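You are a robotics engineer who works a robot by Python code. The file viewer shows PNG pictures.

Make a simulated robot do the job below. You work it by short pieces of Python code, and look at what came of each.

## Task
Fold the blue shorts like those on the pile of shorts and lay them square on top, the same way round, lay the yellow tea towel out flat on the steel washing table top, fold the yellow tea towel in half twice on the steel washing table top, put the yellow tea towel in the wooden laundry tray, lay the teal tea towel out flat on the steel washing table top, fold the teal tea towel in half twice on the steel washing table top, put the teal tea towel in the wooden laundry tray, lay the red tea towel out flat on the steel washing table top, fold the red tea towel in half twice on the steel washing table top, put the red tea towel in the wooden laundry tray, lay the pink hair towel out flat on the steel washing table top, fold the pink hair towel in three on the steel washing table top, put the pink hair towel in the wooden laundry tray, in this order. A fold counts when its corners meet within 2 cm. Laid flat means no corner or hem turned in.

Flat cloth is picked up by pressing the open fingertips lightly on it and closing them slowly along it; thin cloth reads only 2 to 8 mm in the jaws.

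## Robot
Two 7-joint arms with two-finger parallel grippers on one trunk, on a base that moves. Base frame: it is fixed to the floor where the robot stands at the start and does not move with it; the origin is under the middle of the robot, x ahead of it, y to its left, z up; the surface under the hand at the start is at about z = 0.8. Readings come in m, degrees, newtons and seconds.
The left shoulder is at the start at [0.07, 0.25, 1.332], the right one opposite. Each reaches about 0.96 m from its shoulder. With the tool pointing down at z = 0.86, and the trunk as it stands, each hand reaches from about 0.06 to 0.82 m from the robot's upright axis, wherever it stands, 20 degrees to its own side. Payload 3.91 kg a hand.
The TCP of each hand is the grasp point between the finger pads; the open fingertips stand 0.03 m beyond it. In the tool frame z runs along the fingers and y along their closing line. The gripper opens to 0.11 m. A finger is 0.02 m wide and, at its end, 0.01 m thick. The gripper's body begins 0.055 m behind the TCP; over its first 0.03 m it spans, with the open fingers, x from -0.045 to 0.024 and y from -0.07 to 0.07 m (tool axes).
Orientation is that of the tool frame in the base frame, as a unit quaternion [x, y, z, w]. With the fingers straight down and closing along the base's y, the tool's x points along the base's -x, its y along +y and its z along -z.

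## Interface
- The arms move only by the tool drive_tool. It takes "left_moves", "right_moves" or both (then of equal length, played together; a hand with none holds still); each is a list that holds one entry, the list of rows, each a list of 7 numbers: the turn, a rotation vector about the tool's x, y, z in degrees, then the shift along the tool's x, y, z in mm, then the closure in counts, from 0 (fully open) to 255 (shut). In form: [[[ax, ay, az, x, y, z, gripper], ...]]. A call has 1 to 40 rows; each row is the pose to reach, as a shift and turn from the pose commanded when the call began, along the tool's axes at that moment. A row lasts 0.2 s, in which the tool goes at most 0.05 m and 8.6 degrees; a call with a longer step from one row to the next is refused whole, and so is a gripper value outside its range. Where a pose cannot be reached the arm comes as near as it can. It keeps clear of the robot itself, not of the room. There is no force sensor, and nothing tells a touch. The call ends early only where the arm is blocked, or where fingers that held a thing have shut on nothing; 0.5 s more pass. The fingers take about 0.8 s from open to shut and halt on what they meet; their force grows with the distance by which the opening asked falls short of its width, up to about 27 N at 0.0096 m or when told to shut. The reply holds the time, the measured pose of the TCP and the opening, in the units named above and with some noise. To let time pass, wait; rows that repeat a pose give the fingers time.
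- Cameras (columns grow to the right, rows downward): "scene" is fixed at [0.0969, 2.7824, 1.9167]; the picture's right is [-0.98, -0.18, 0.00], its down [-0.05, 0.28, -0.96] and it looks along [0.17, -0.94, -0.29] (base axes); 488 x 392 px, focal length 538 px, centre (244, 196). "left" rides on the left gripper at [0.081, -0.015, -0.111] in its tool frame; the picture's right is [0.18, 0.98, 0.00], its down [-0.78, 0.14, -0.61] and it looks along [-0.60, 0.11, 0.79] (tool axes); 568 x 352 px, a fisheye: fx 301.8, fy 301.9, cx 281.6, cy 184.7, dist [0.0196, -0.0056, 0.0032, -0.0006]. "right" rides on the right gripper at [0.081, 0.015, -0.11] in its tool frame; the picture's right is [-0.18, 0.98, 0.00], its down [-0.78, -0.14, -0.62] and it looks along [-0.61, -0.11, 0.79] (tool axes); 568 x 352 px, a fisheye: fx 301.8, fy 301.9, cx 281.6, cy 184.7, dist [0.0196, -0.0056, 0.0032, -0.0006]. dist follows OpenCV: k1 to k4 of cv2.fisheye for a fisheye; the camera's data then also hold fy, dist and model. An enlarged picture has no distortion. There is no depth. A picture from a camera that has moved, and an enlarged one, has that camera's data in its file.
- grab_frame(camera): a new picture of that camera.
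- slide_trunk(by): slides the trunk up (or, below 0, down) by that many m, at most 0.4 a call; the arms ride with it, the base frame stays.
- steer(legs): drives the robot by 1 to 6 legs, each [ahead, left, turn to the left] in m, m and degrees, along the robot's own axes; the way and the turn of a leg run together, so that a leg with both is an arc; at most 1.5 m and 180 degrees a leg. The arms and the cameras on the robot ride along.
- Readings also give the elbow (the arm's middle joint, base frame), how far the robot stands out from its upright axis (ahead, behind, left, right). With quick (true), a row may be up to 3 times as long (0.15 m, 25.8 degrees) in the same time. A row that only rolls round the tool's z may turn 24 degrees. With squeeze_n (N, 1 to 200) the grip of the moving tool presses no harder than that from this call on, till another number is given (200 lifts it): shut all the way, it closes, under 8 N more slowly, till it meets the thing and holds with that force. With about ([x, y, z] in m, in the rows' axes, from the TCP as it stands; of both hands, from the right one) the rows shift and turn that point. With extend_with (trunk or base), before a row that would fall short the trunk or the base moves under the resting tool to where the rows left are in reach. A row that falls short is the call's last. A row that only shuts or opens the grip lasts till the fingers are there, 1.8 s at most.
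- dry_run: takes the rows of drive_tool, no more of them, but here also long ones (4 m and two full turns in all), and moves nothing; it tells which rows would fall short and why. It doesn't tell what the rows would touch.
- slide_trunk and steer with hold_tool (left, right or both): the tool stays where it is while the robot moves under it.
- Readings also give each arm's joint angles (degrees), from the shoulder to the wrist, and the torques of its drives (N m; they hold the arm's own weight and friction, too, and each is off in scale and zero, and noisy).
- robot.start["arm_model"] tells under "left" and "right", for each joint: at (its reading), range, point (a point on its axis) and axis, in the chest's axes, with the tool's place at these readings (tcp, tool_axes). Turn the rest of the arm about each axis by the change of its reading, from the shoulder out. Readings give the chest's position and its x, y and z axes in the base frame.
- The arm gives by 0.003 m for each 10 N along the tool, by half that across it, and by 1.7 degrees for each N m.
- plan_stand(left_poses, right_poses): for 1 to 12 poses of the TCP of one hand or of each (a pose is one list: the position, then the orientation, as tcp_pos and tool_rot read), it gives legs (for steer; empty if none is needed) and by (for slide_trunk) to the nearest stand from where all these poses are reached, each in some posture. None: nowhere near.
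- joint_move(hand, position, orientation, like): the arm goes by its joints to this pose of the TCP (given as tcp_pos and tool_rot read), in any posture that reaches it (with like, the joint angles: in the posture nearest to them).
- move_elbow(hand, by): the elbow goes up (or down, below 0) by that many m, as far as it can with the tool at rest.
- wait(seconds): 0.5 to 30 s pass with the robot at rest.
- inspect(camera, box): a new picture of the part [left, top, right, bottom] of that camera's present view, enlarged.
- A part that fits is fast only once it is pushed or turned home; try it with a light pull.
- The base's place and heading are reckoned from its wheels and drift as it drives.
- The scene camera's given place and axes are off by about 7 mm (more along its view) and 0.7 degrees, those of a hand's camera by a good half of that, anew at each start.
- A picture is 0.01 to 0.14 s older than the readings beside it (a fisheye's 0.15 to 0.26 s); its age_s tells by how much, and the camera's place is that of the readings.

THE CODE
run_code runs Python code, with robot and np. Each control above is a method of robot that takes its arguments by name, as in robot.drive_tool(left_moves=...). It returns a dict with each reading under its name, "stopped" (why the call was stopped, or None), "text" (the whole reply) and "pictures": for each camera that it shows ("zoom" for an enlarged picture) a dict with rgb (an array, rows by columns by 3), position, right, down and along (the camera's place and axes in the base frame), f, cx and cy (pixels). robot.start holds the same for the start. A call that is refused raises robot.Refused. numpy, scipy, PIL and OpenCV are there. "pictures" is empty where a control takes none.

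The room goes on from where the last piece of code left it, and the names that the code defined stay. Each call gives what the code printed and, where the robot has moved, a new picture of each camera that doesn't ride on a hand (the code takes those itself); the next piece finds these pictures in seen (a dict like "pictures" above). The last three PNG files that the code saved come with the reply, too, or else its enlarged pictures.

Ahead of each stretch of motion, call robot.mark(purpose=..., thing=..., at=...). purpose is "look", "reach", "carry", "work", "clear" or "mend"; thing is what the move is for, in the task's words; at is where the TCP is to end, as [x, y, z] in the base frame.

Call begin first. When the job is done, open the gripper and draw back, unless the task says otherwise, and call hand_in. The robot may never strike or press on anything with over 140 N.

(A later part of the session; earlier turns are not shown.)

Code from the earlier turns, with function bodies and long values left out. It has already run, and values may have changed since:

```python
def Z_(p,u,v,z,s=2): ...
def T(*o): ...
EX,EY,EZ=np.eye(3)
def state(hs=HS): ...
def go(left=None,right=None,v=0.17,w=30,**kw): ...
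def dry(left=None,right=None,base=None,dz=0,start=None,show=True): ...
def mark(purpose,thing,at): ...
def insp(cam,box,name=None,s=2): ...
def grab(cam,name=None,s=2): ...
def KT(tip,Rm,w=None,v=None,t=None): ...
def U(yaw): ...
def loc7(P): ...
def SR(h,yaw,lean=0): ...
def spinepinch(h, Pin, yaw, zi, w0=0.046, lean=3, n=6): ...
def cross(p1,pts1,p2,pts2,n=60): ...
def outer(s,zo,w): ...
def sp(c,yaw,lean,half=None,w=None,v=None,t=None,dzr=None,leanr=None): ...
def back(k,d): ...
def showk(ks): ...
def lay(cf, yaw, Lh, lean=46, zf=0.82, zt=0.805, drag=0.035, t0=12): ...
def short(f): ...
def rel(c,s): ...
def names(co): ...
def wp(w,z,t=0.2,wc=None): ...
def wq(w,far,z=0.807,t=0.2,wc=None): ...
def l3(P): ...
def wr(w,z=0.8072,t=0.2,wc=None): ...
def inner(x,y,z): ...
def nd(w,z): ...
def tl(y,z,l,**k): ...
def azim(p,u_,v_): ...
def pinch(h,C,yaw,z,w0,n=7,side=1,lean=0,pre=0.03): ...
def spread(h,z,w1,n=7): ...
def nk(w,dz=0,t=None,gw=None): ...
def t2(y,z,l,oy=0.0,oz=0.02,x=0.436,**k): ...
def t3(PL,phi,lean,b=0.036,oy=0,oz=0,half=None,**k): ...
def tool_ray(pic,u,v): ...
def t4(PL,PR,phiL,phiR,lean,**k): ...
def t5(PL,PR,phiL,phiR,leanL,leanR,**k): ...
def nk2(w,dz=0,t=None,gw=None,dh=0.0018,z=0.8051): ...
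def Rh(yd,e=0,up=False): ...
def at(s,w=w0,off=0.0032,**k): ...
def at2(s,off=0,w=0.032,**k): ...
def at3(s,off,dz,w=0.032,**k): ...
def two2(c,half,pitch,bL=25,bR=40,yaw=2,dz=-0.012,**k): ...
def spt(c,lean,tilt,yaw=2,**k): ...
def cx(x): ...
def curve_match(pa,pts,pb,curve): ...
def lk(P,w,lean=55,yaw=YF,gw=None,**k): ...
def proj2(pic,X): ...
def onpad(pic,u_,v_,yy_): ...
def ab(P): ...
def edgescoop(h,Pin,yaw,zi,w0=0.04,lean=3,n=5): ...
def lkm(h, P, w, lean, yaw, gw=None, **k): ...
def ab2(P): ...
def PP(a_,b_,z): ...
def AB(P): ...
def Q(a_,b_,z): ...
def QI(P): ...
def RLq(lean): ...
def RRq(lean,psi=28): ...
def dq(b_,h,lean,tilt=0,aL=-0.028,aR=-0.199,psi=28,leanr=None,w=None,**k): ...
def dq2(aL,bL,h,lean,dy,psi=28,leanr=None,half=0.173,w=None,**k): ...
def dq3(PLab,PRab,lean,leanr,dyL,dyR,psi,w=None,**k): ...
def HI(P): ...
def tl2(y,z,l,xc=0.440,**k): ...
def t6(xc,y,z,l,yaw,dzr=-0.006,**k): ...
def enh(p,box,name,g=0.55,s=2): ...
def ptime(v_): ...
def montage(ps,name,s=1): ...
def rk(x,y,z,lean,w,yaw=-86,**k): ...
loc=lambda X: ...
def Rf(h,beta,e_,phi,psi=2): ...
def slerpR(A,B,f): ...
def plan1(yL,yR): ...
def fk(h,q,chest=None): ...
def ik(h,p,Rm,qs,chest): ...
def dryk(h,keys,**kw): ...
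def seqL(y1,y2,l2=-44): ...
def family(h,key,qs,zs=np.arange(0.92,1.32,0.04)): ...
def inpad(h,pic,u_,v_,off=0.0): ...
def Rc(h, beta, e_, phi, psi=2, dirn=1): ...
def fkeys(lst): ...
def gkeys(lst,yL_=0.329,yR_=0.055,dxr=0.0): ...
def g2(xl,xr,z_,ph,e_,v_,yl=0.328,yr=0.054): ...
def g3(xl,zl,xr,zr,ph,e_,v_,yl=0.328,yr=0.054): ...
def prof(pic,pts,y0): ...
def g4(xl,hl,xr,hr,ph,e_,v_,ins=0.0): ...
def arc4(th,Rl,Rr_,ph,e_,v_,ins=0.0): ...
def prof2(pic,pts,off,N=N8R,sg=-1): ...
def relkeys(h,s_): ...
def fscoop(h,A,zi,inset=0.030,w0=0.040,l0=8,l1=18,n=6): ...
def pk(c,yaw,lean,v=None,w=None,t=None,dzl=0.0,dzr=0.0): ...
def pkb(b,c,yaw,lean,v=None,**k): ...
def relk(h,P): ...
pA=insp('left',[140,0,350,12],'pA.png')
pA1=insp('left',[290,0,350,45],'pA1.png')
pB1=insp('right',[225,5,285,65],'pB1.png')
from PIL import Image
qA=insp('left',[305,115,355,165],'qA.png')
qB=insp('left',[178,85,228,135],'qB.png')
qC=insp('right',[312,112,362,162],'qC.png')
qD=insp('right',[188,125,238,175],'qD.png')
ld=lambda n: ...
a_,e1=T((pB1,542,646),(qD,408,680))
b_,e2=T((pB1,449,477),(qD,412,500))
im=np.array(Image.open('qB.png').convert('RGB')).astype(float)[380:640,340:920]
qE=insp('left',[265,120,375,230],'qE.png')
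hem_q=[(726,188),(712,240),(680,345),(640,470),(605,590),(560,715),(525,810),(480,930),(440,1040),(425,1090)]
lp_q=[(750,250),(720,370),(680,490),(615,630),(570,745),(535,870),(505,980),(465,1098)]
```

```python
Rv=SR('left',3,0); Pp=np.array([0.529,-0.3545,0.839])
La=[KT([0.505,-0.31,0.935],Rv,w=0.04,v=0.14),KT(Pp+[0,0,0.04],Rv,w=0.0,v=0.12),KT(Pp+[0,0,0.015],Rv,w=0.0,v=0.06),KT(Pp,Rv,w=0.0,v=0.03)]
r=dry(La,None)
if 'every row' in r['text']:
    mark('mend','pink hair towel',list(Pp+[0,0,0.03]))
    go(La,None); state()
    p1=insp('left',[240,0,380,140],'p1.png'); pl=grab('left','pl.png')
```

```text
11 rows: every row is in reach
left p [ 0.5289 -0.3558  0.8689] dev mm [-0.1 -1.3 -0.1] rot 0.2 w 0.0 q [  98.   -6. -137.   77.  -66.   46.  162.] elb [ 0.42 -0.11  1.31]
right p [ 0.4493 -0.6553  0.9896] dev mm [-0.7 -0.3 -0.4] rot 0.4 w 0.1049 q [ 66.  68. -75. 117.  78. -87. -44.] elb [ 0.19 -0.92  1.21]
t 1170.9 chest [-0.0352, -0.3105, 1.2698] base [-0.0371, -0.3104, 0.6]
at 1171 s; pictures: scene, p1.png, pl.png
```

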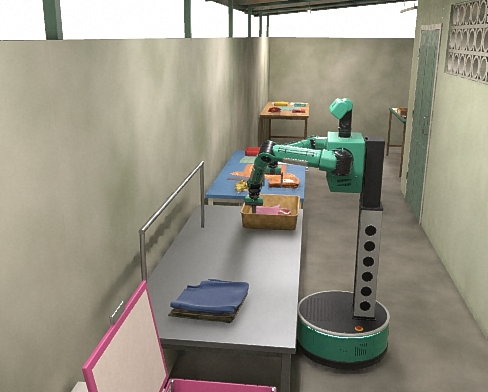

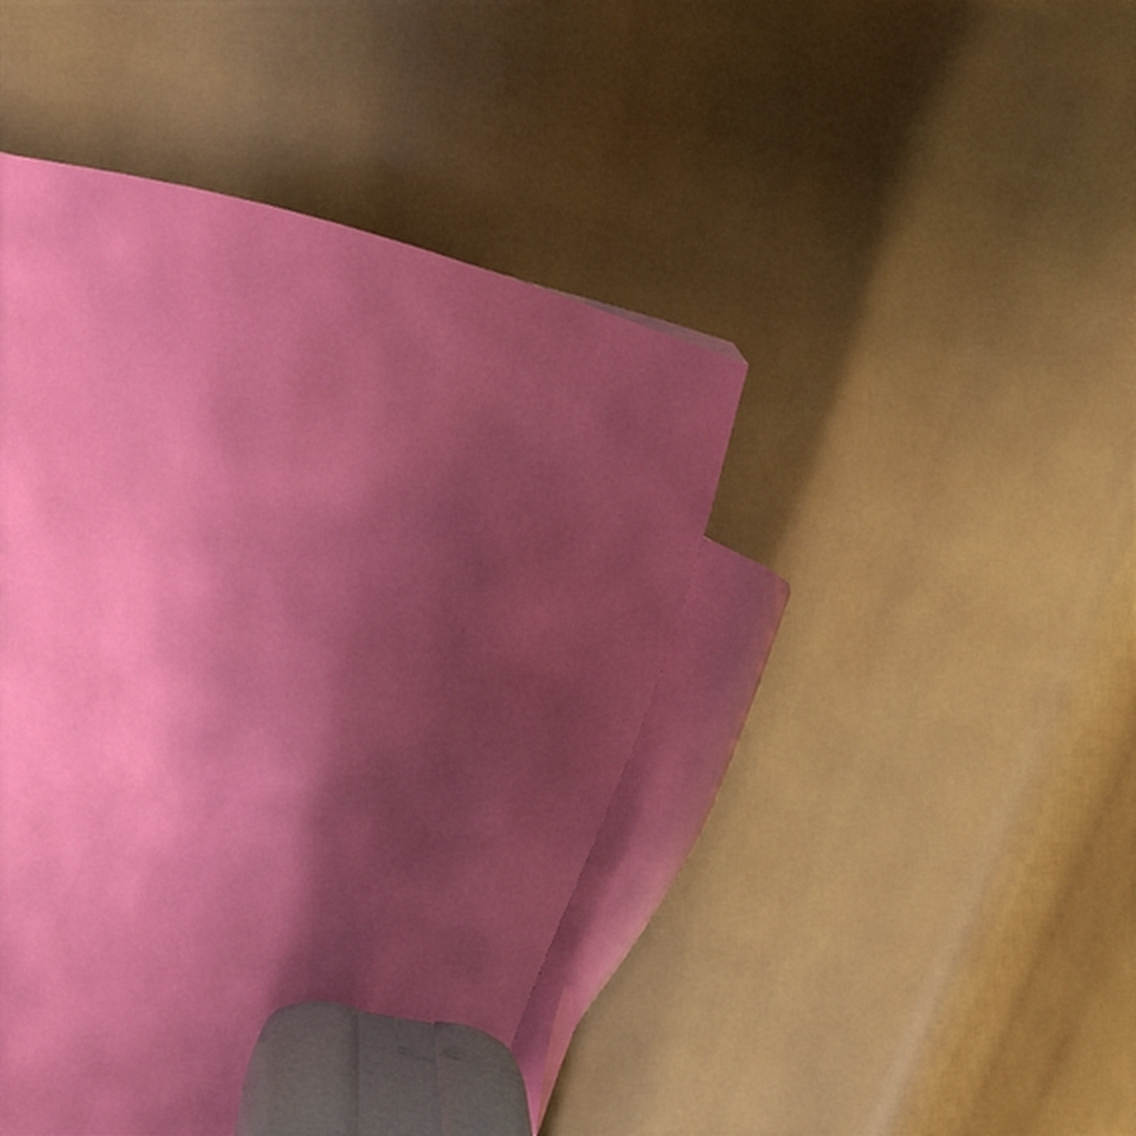

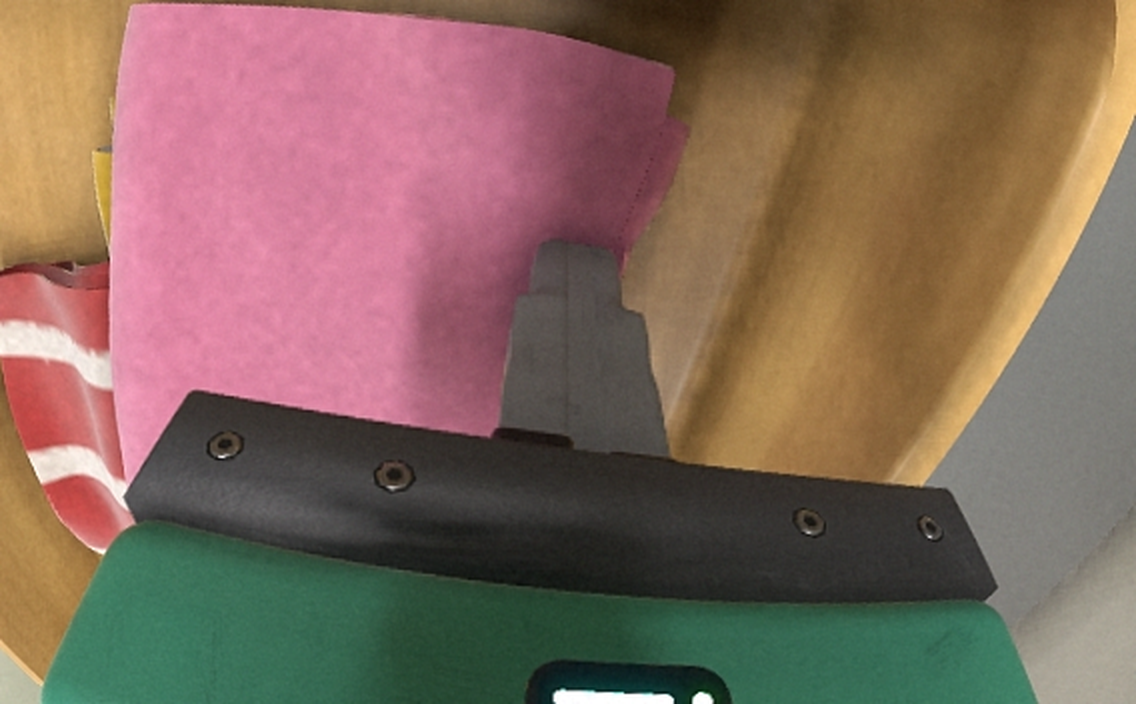

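```python
print([Z_(p1,748,365,z_).round(4) for z_ in (0.836,0.84)],[Z_(p1,790,590,z_).round(4) for z_ in (0.82,0.825)])
go([KT(Pp+[0,0,0.012],Rv,w=0.0,v=0.05),KT([0.527,-0.328,0.868],Rv,w=0.03,v=0.08)],None); state()
p2=insp('left',[240,20,380,160],'p2.png')
```

```text
[array([ 0.5396, -0.2998,  0.836 ]), array([ 0.5388, -0.2993,  0.84  ])] [array([ 0.5514, -0.3154,  0.82  ]), array([ 0.5501, -0.3144,  0.825 ])]
left p [ 0.5261 -0.3299  0.8977] dev mm [-0.9 -1.9 -0.3] rot 0.3 w 0.0304 q [ 102.   -3. -137.   83.  -66.   46.  162.] elb [ 0.42 -0.08  1.34]
right p [ 0.4493 -0.6553  0.9897] dev mm [-0.7 -0.3 -0.3] rot 0.4 w 0.1049 q [ 66.  68. -75. 117.  78. -87. -45.] elb [ 0.19 -0.92  1.21]
t 1172.2 chest [-0.0353, -0.3102, 1.2698] base [-0.0371, -0.3103, 0.6]
at 1172 s; pictures: scene, p2.png
```

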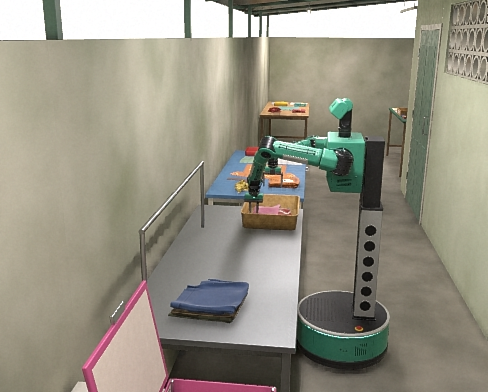

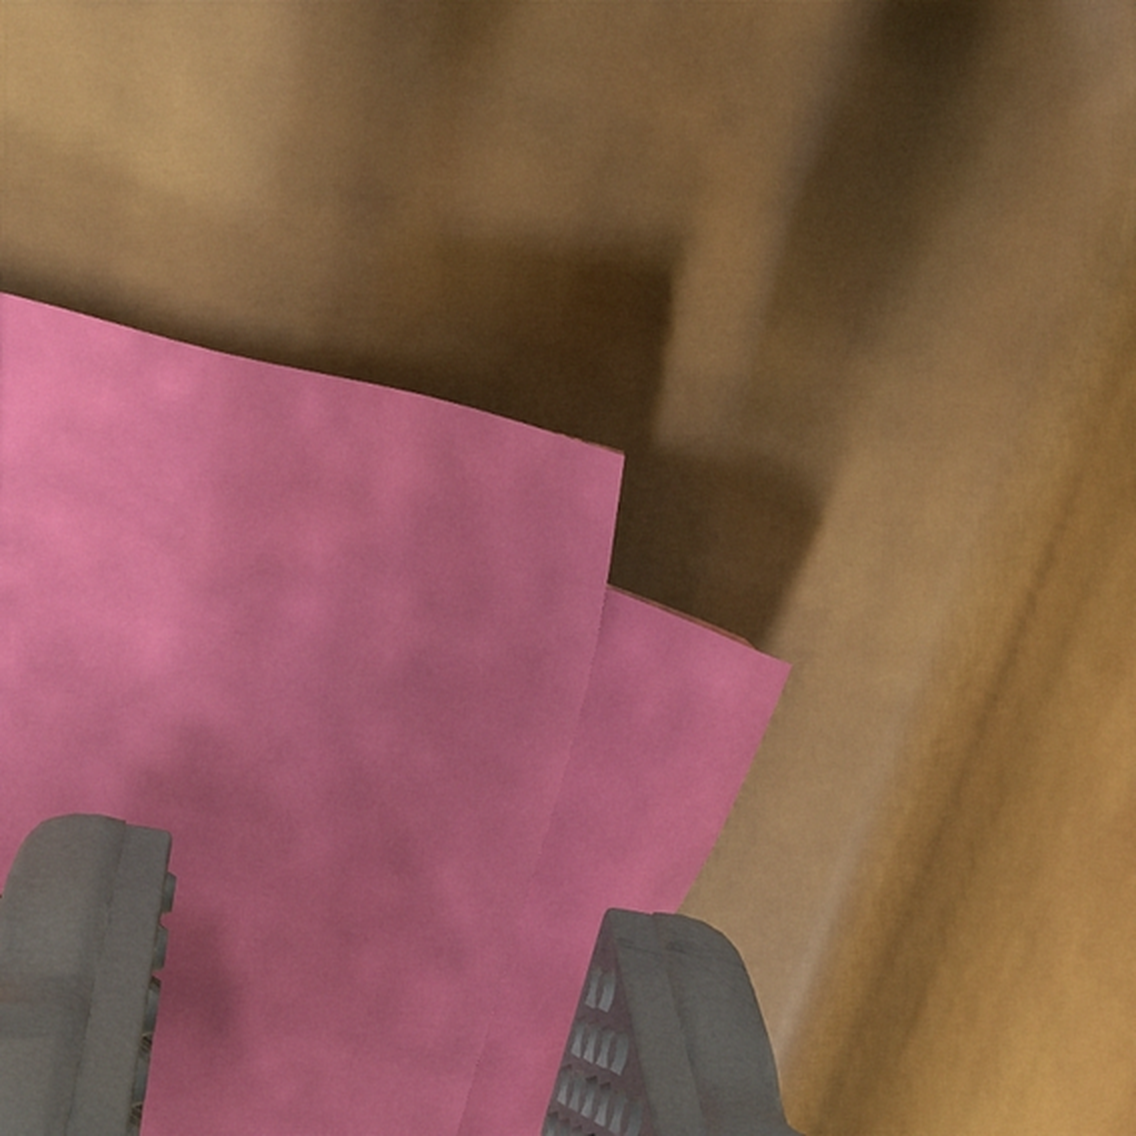

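```python
print([Z_(p2,623,456,z_).round(4) for z_ in (0.83,0.836,0.84)],[Z_(p2,792,665,z_).round(4) for z_ in (0.82,0.828,0.835)])
pl=grab('left','pl.png'); pr=insp('right',[190,120,370,250],'pr.png'); pS=insp('scene',[238,190,302,234],'pS.png')
```

```text
[array([ 0.5402, -0.2993,  0.83  ]), array([ 0.5391, -0.2978,  0.836 ]), array([ 0.5383, -0.2969,  0.84  ])] [array([ 0.5627, -0.3157,  0.82  ]), array([ 0.5603, -0.3132,  0.828 ]), array([ 0.5582, -0.311 ,  0.835 ])]
at 1172 s; pictures: pl.png, pr.png, pS.png
```

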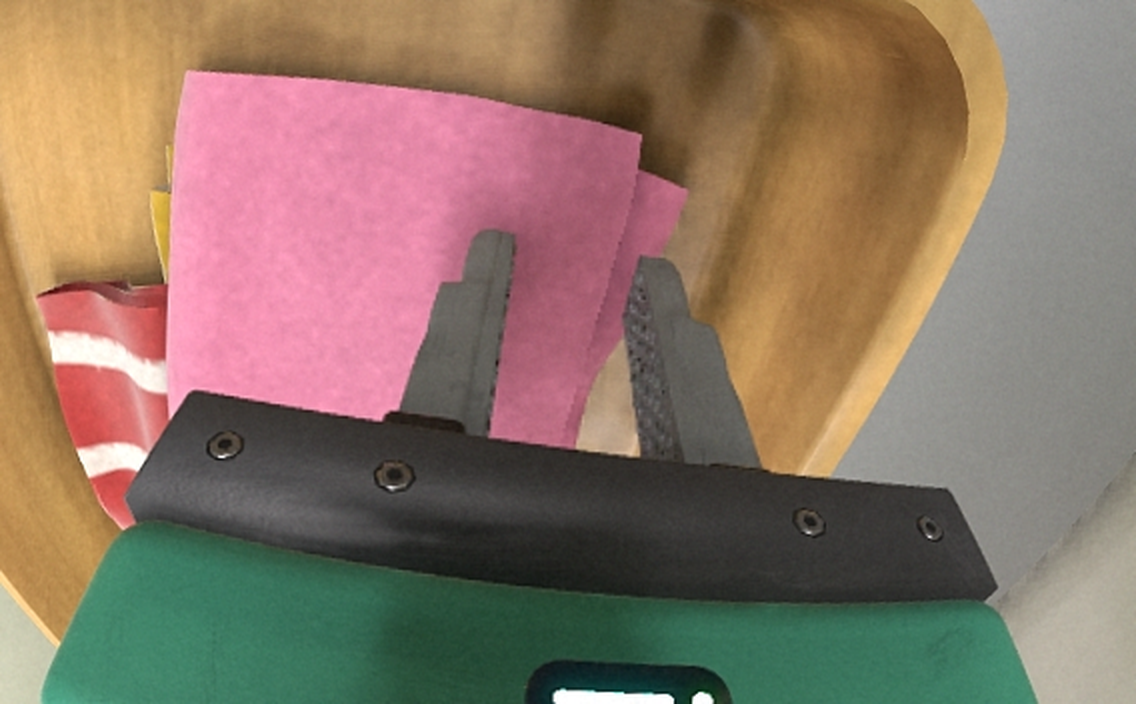

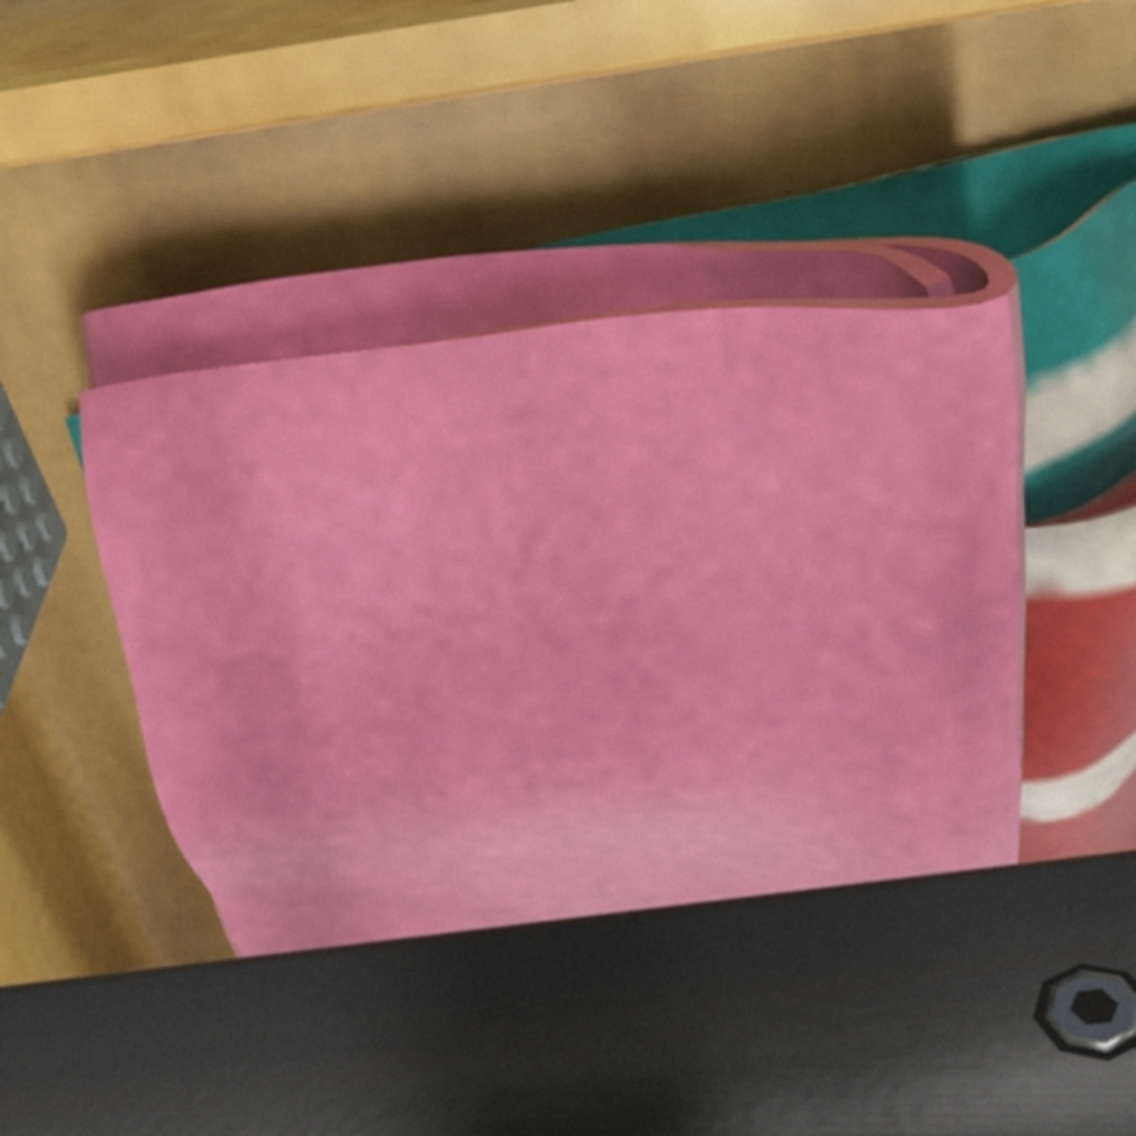

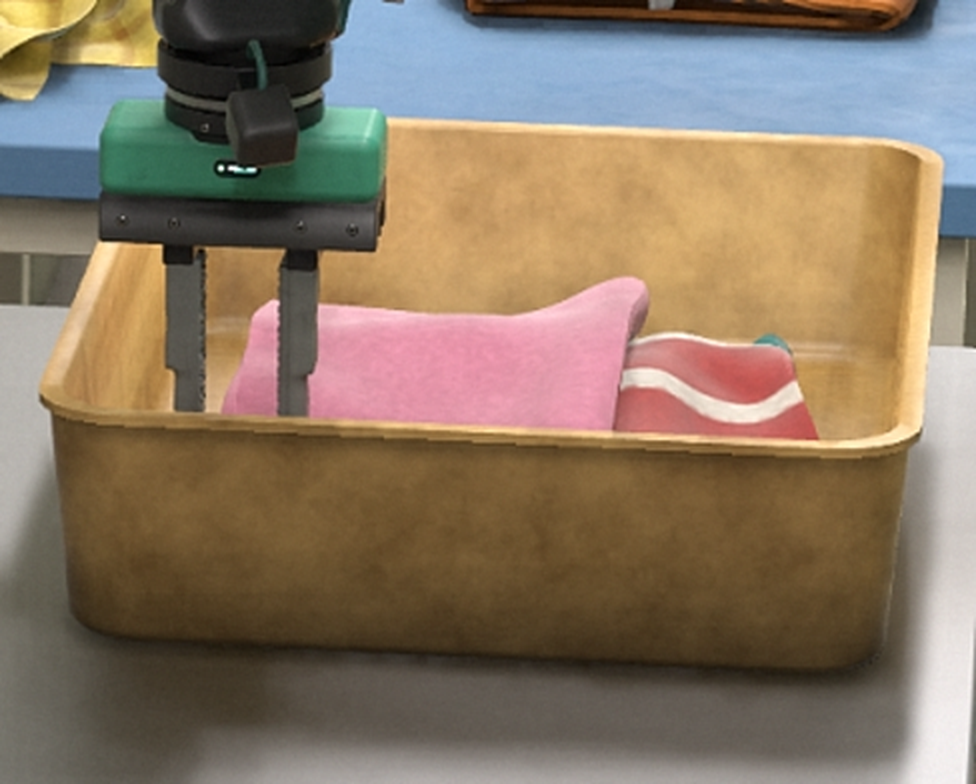

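```python
Rv=SR('left',6,0)
La=[KT([0.529,-0.2975,0.852],Rv,w=0.036,v=0.08)]
r=dry(La,None)
if 'every row' in r['text']:
    mark('mend','pink hair towel',[0.516,-0.299,0.857])
    go(La,None); state()
    p3=insp('left',[220,50,370,200],'p3.png'); pl=grab('left','pl.png')
```

```text
3 rows: every row is in reach
left p [ 0.5288 -0.2982  0.8818] dev mm [-0.2 -0.7 -0.2] rot 0.2 w 0.0343 q [ 102.    0. -139.   85.  -67.   44.  164.] elb [ 0.42 -0.07  1.34]
right p [ 0.4494 -0.6553  0.9897] dev mm [-0.6 -0.3 -0.3] rot 0.4 w 0.1049 q [ 66.  68. -75. 117.  78. -87. -45.] elb [ 0.19 -0.92  1.21]
t 1173.1 chest [-0.0352, -0.3101, 1.2698] base [-0.0371, -0.3104, 0.6]
at 1173 s; pictures: scene, p3.png, pl.png
```

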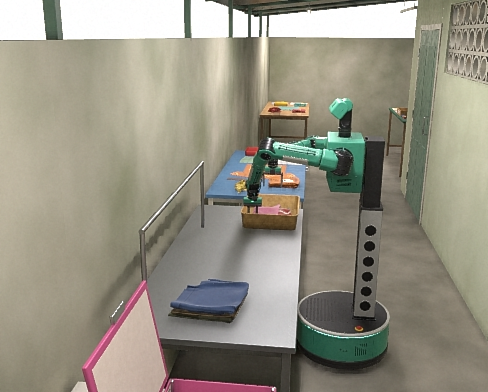

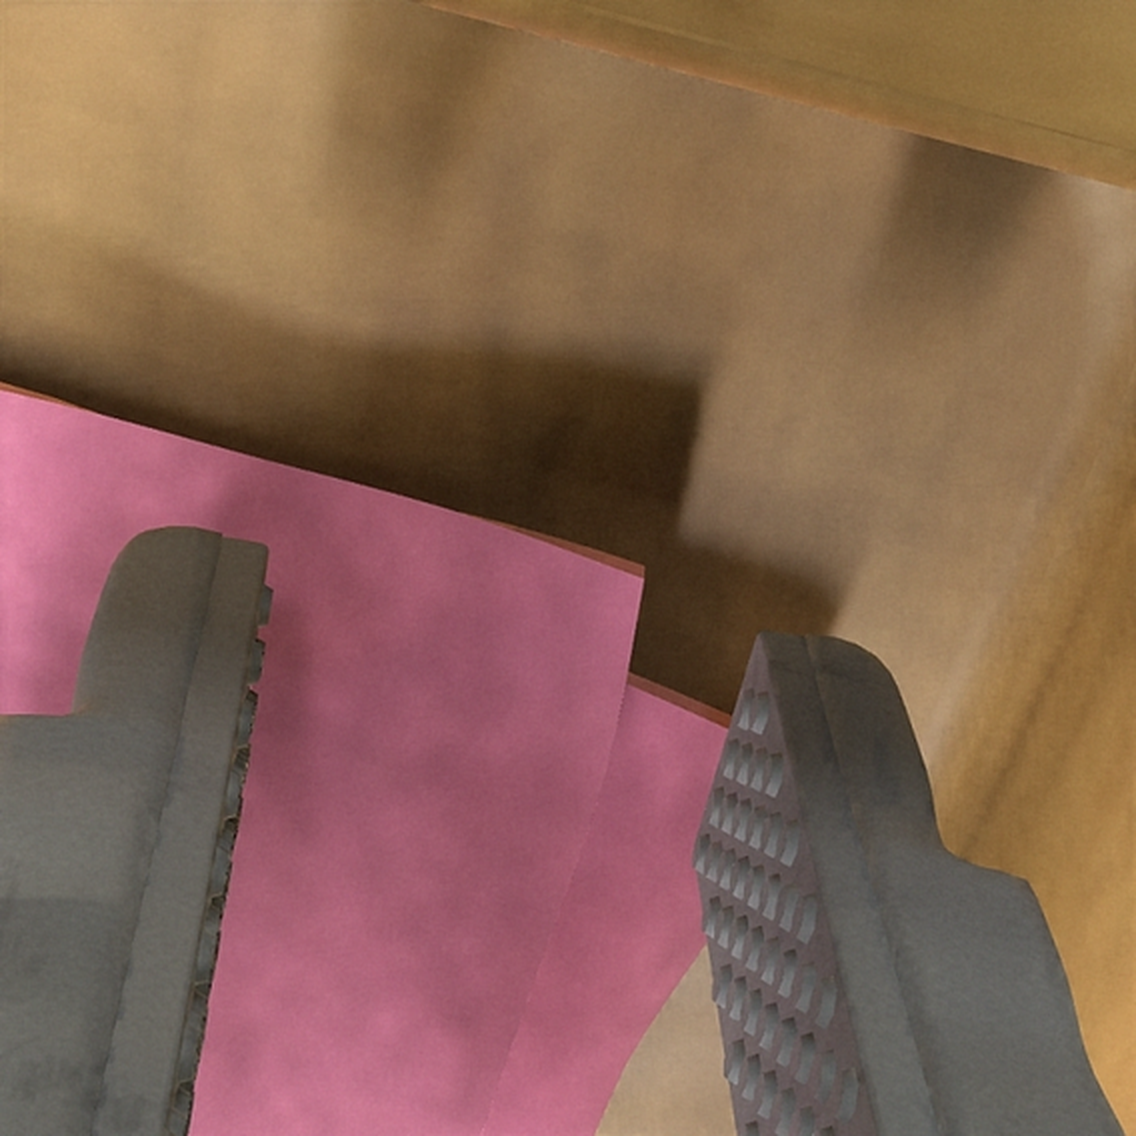

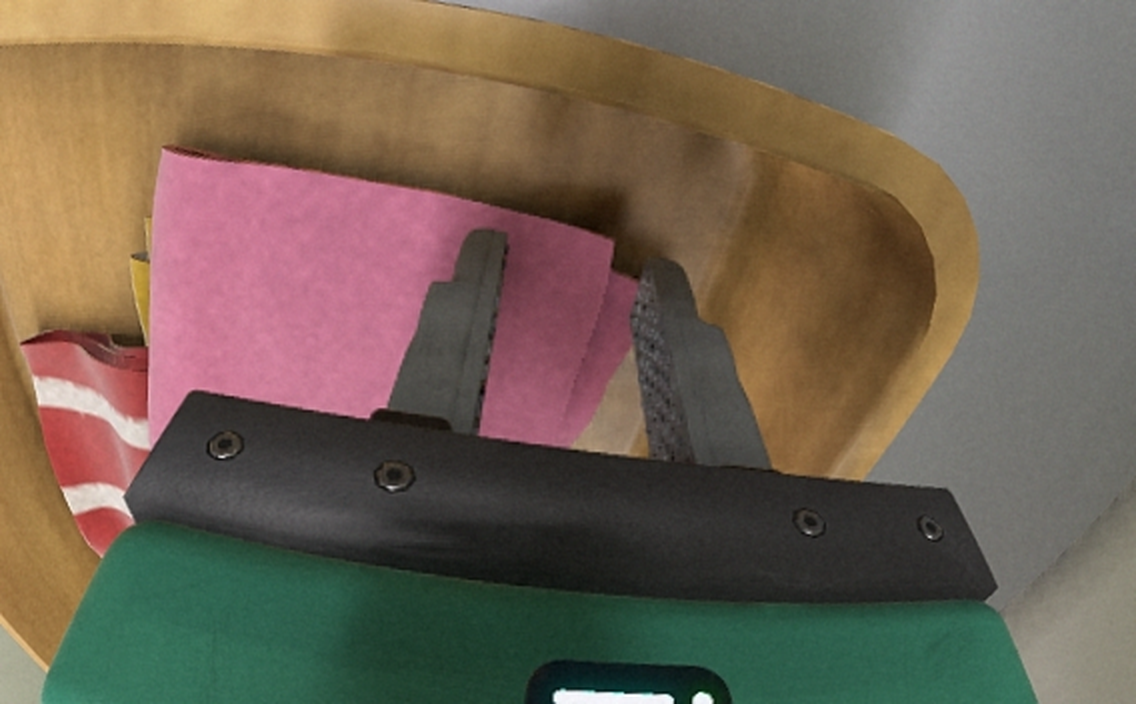

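```python
print('corner',T((p2,623,456),(p3,644,577)))
print('top edge'); _=curve_match(p2,[(100,319),(250,358),(400,391),(520,425)],p3,[(-100,365),(0,390),(200,442),(400,495),(520,532),(644,577)])
print('low edge'); _=curve_match(p2,[(625,594),(680,618)],p3,[(600,672),(628,684),(730,728),(780,750)])
print([Z_(p3,a,b,z_).round(4) for a,b in [(632,686),(725,726)] for z_ in (0.822,0.828,0.834)])
print('rim',[Z_(pl,a,b,0.905).round(3) for a,b in [(600,100),(850,178),(915,220),(935,290),(910,380),(835,470)]])
```

```text
corner (array([ 0.5436, -0.303 ,  0.814 ]), [0.0004, 0.0004])
top edge
(100, 319) [ 0.4962 -0.303   0.8107] [0.0, 0.0] [132. 424.]
(250, 358) [ 0.5095 -0.3036  0.8092] [0.0, 0.0] [277. 463.]
(400, 391) [ 0.523  -0.3029  0.8108] [0.0, 0.0] [423. 502.]
(520, 425) [ 0.534  -0.3032  0.8114] [0.0, 0.0] [538. 539.]
low edge
(625, 594) [ 0.5479 -0.3158  0.8103] [0.0, 0.0] [637. 688.]
(680, 618) [ 0.5537 -0.317   0.8099] [0.0, 0.0] [689. 710.]
[array([ 0.5447, -0.3099,  0.822 ]), array([ 0.5433, -0.3069,  0.828 ]), array([ 0.5419, -0.3039,  0.834 ]), array([ 0.5541, -0.3115,  0.822 ]), array([ 0.5524, -0.3084,  0.828 ]), array([ 0.5507, -0.3054,  0.834 ])]
rim [array([ 0.515, -0.243,  0.905]), array([ 0.556, -0.241,  0.905]), array([ 0.571, -0.243,  0.905]), array([ 0.583, -0.253,  0.905]), array([ 0.591, -0.273,  0.905]), array([ 0.589, -0.3  ,  0.905])]
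at 1173 s; pictures: none, as the robot has not moved
```

```python
cc=Z_(p3,644,577,0.828); print(cc.round(4),Z_(p3,300,468,0.826).round(4),Z_(p3,632,686,0.825).round(4))
YY=3.0; Pin=np.array([cc[0]-0.028,cc[1]+0.0022,0.8215])
def fs(w,l,dz=0):
    Rm=SR('left',YY,l); c=U(YY)*np.cos(np.radians(l))+EZ*np.sin(np.radians(l))
    return Pin+c*w/2+EZ*dz,Rm
La=[KT(*fs(0.034,-2,0.012),w=0.034,v=0.05),KT(*fs(0.034,-2),w=0.034,t=0.6)]
r=dry(La,None); print(Pin,fs(0.034,-2)[0])
if 'every row' in r['text']:
    go(La,None); state()
    p4=insp('left',[220,50,370,200],'p4.png'); pS=insp('scene',[238,190,302,234],'pS.png')
```

```text
[ 0.5409 -0.2969  0.828 ] [ 0.511  -0.2964  0.826 ] [ 0.544  -0.3084  0.825 ]
5 rows: every row is in reach
[ 0.5129 -0.2947  0.8215] [ 0.5299 -0.2938  0.8209]
left p [ 0.5314 -0.2951  0.8507] dev mm [ 0.5 -1.3 -0.2] rot 0.2 w 0.0343 q [  95.    2. -136.   80.  -71.   47.  160.] elb [ 0.43 -0.05  1.29]
right p [ 0.4492 -0.6553  0.9895] dev mm [-0.8 -0.3 -0.5] rot 0.4 w 0.1049 q [ 66.  68. -76. 116.  78. -87. -44.] elb [ 0.19 -0.92  1.21]
t 1174.6 chest [-0.0352, -0.3101, 1.2711] base [-0.037, -0.3104, 0.6]
at 1175 s; pictures: scene, p4.png, pS.png
```

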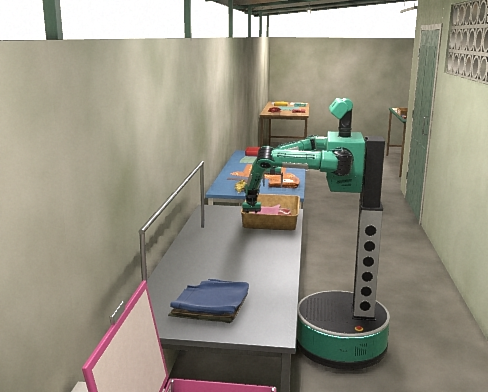

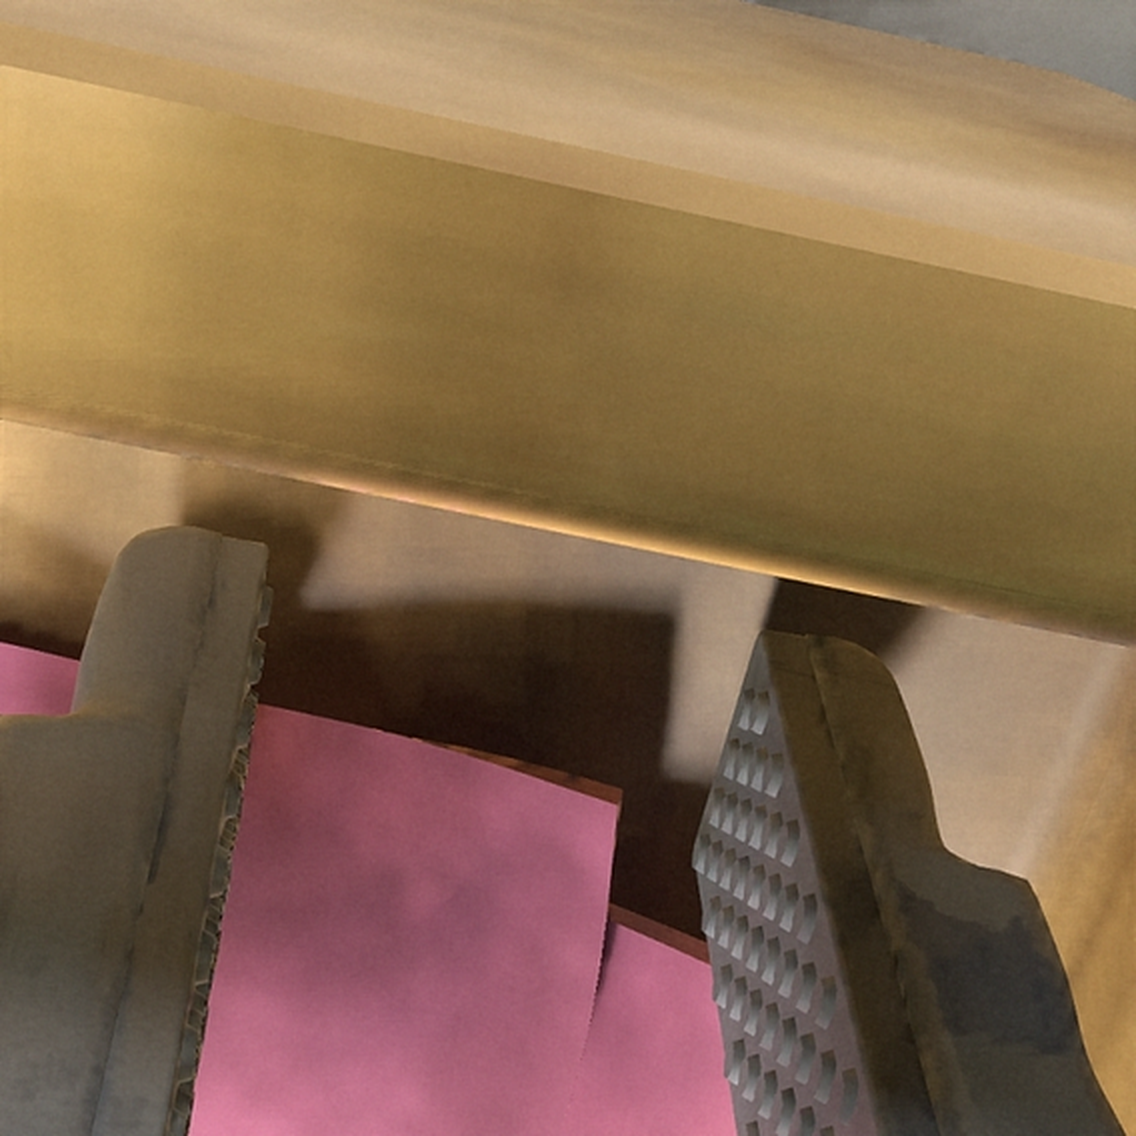

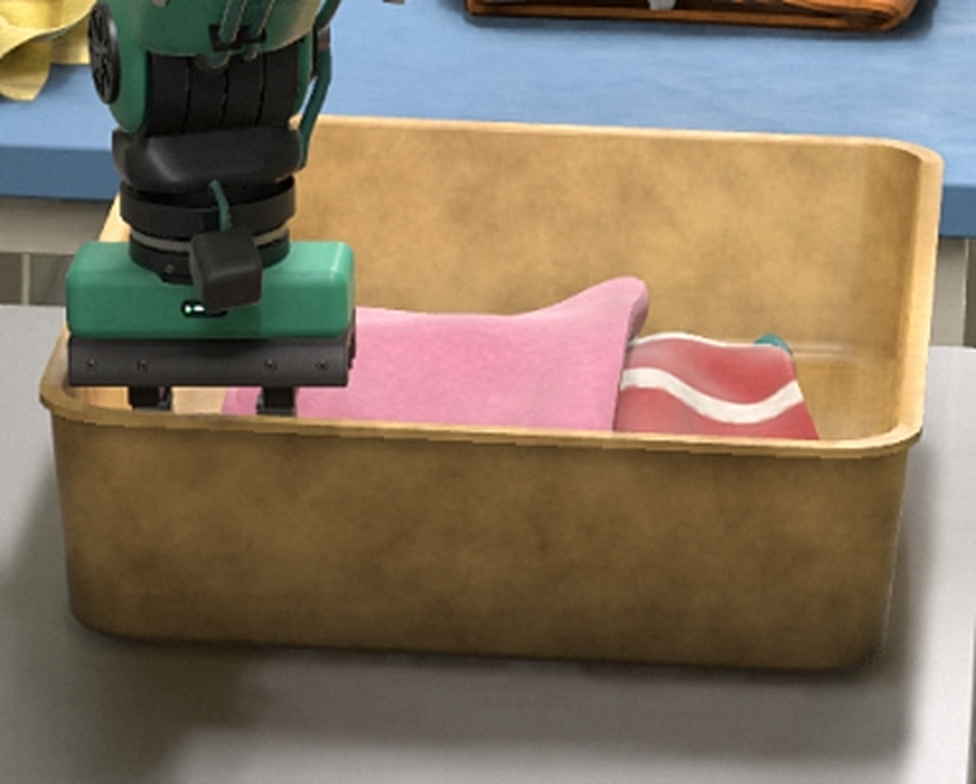

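```python
Pin=Pin+[0,-0.003,0]
La=[KT(*fs(0.034,-2,-0.0005),w=0.034,t=0.2)]+[KT(*fs(w,l,dz),w=w,t=0.2) for w,l,dz in [(0.029,-1,-0.0005),(0.025,2,0),(0.021,5,0.0005),(0.016,6,0.001),(0.011,5,0.001),(0.007,3,0.001)]]+[KT(*fs(0.004,2,0.001),w=0.0,t=0.2),KT(*fs(0.004,0,0.0015),w=0.0,t=0.4)]
r=dry(La,None)
if 'every row' in r['text']:
    go(La,None); state()
    p4=insp('left',[220,50,370,200],'p4.png'); pl=grab('left','pl.png')
```

```text
10 rows: every row is in reach
left p [ 0.5146 -0.2986  0.8526] dev mm [-0.4 -1.  -0.4] rot 0.1 w 0.0023 q [  98.    1. -138.   85.  -74.   44.  166.] elb [ 0.43 -0.06  1.31]
right p [ 0.4491 -0.6556  0.9904] dev mm [-0.9 -0.6  0.4] rot 0.3 w 0.1049 q [ 66.  69. -76. 117.  79. -87. -44.] elb [ 0.19 -0.92  1.21]
t 1177.0 chest [-0.0355, -0.3105, 1.2684] base [-0.0371, -0.3104, 0.6]
at 1177 s; pictures: scene, p4.png, pl.png
```

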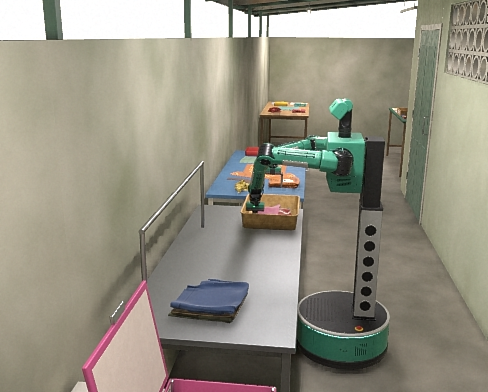

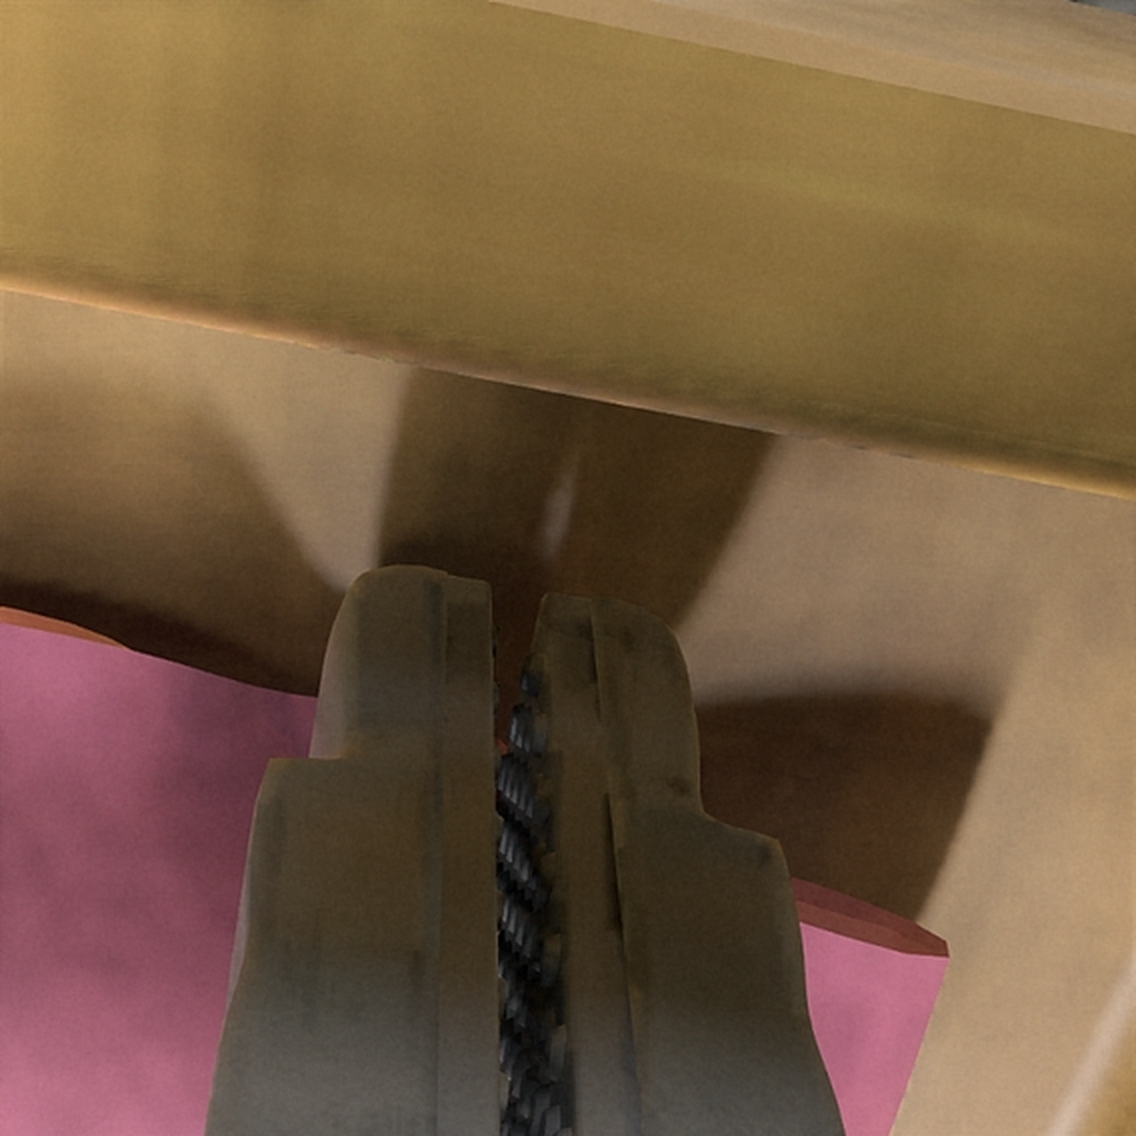

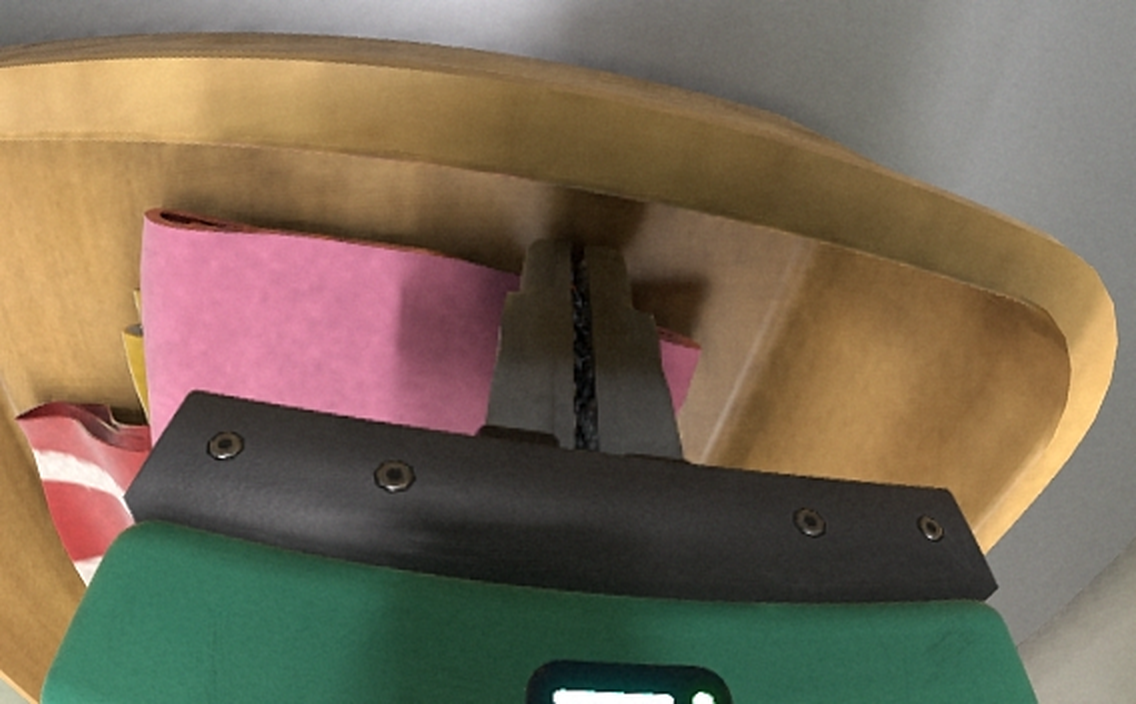

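```python
print('loop end',Z_(p4,947,955,0.828).round(4),'2nd fold end',Z_(pl,146,215,0.826).round(4))
La=[KT([0.517,-0.299,0.840],SR('left',3,-4),v=0.04),KT([0.526,-0.303,0.858],SR('left',3,-14),v=0.04),KT([0.535,-0.307,0.866],SR('left',3,-20),v=0.03)]
r=dry(La,None)
if 'every row' in r['text']:
    go(La,None); state()
    p4=insp('left',[220,50,370,200],'p4.png'); pl=grab('left','pl.png'); pS=insp('scene',[238,190,302,234],'pS.png')
```

```text
loop end [ 0.5532 -0.311   0.828 ] 2nd fold end [ 0.393  -0.3011  0.826 ]
8 rows: every row is in reach
left p [ 0.5444 -0.3077  0.8941] dev mm [-0.8 -1.2 -0.1] rot 0.4 w 0.0023 q [  91.    2. -126.   66.  -54.   69.  142.] elb [ 0.43 -0.05  1.27]
right p [ 0.4491 -0.6552  0.9903] dev mm [-0.9 -0.2  0.3] rot 0.4 w 0.1049 q [ 66.  69. -76. 117.  79. -87. -44.] elb [ 0.19 -0.92  1.21]
t 1179.1 chest [-0.0351, -0.3101, 1.2684] base [-0.0371, -0.3104, 0.6]
at 1179 s; pictures: scene, p4.png, pl.png, pS.png
```

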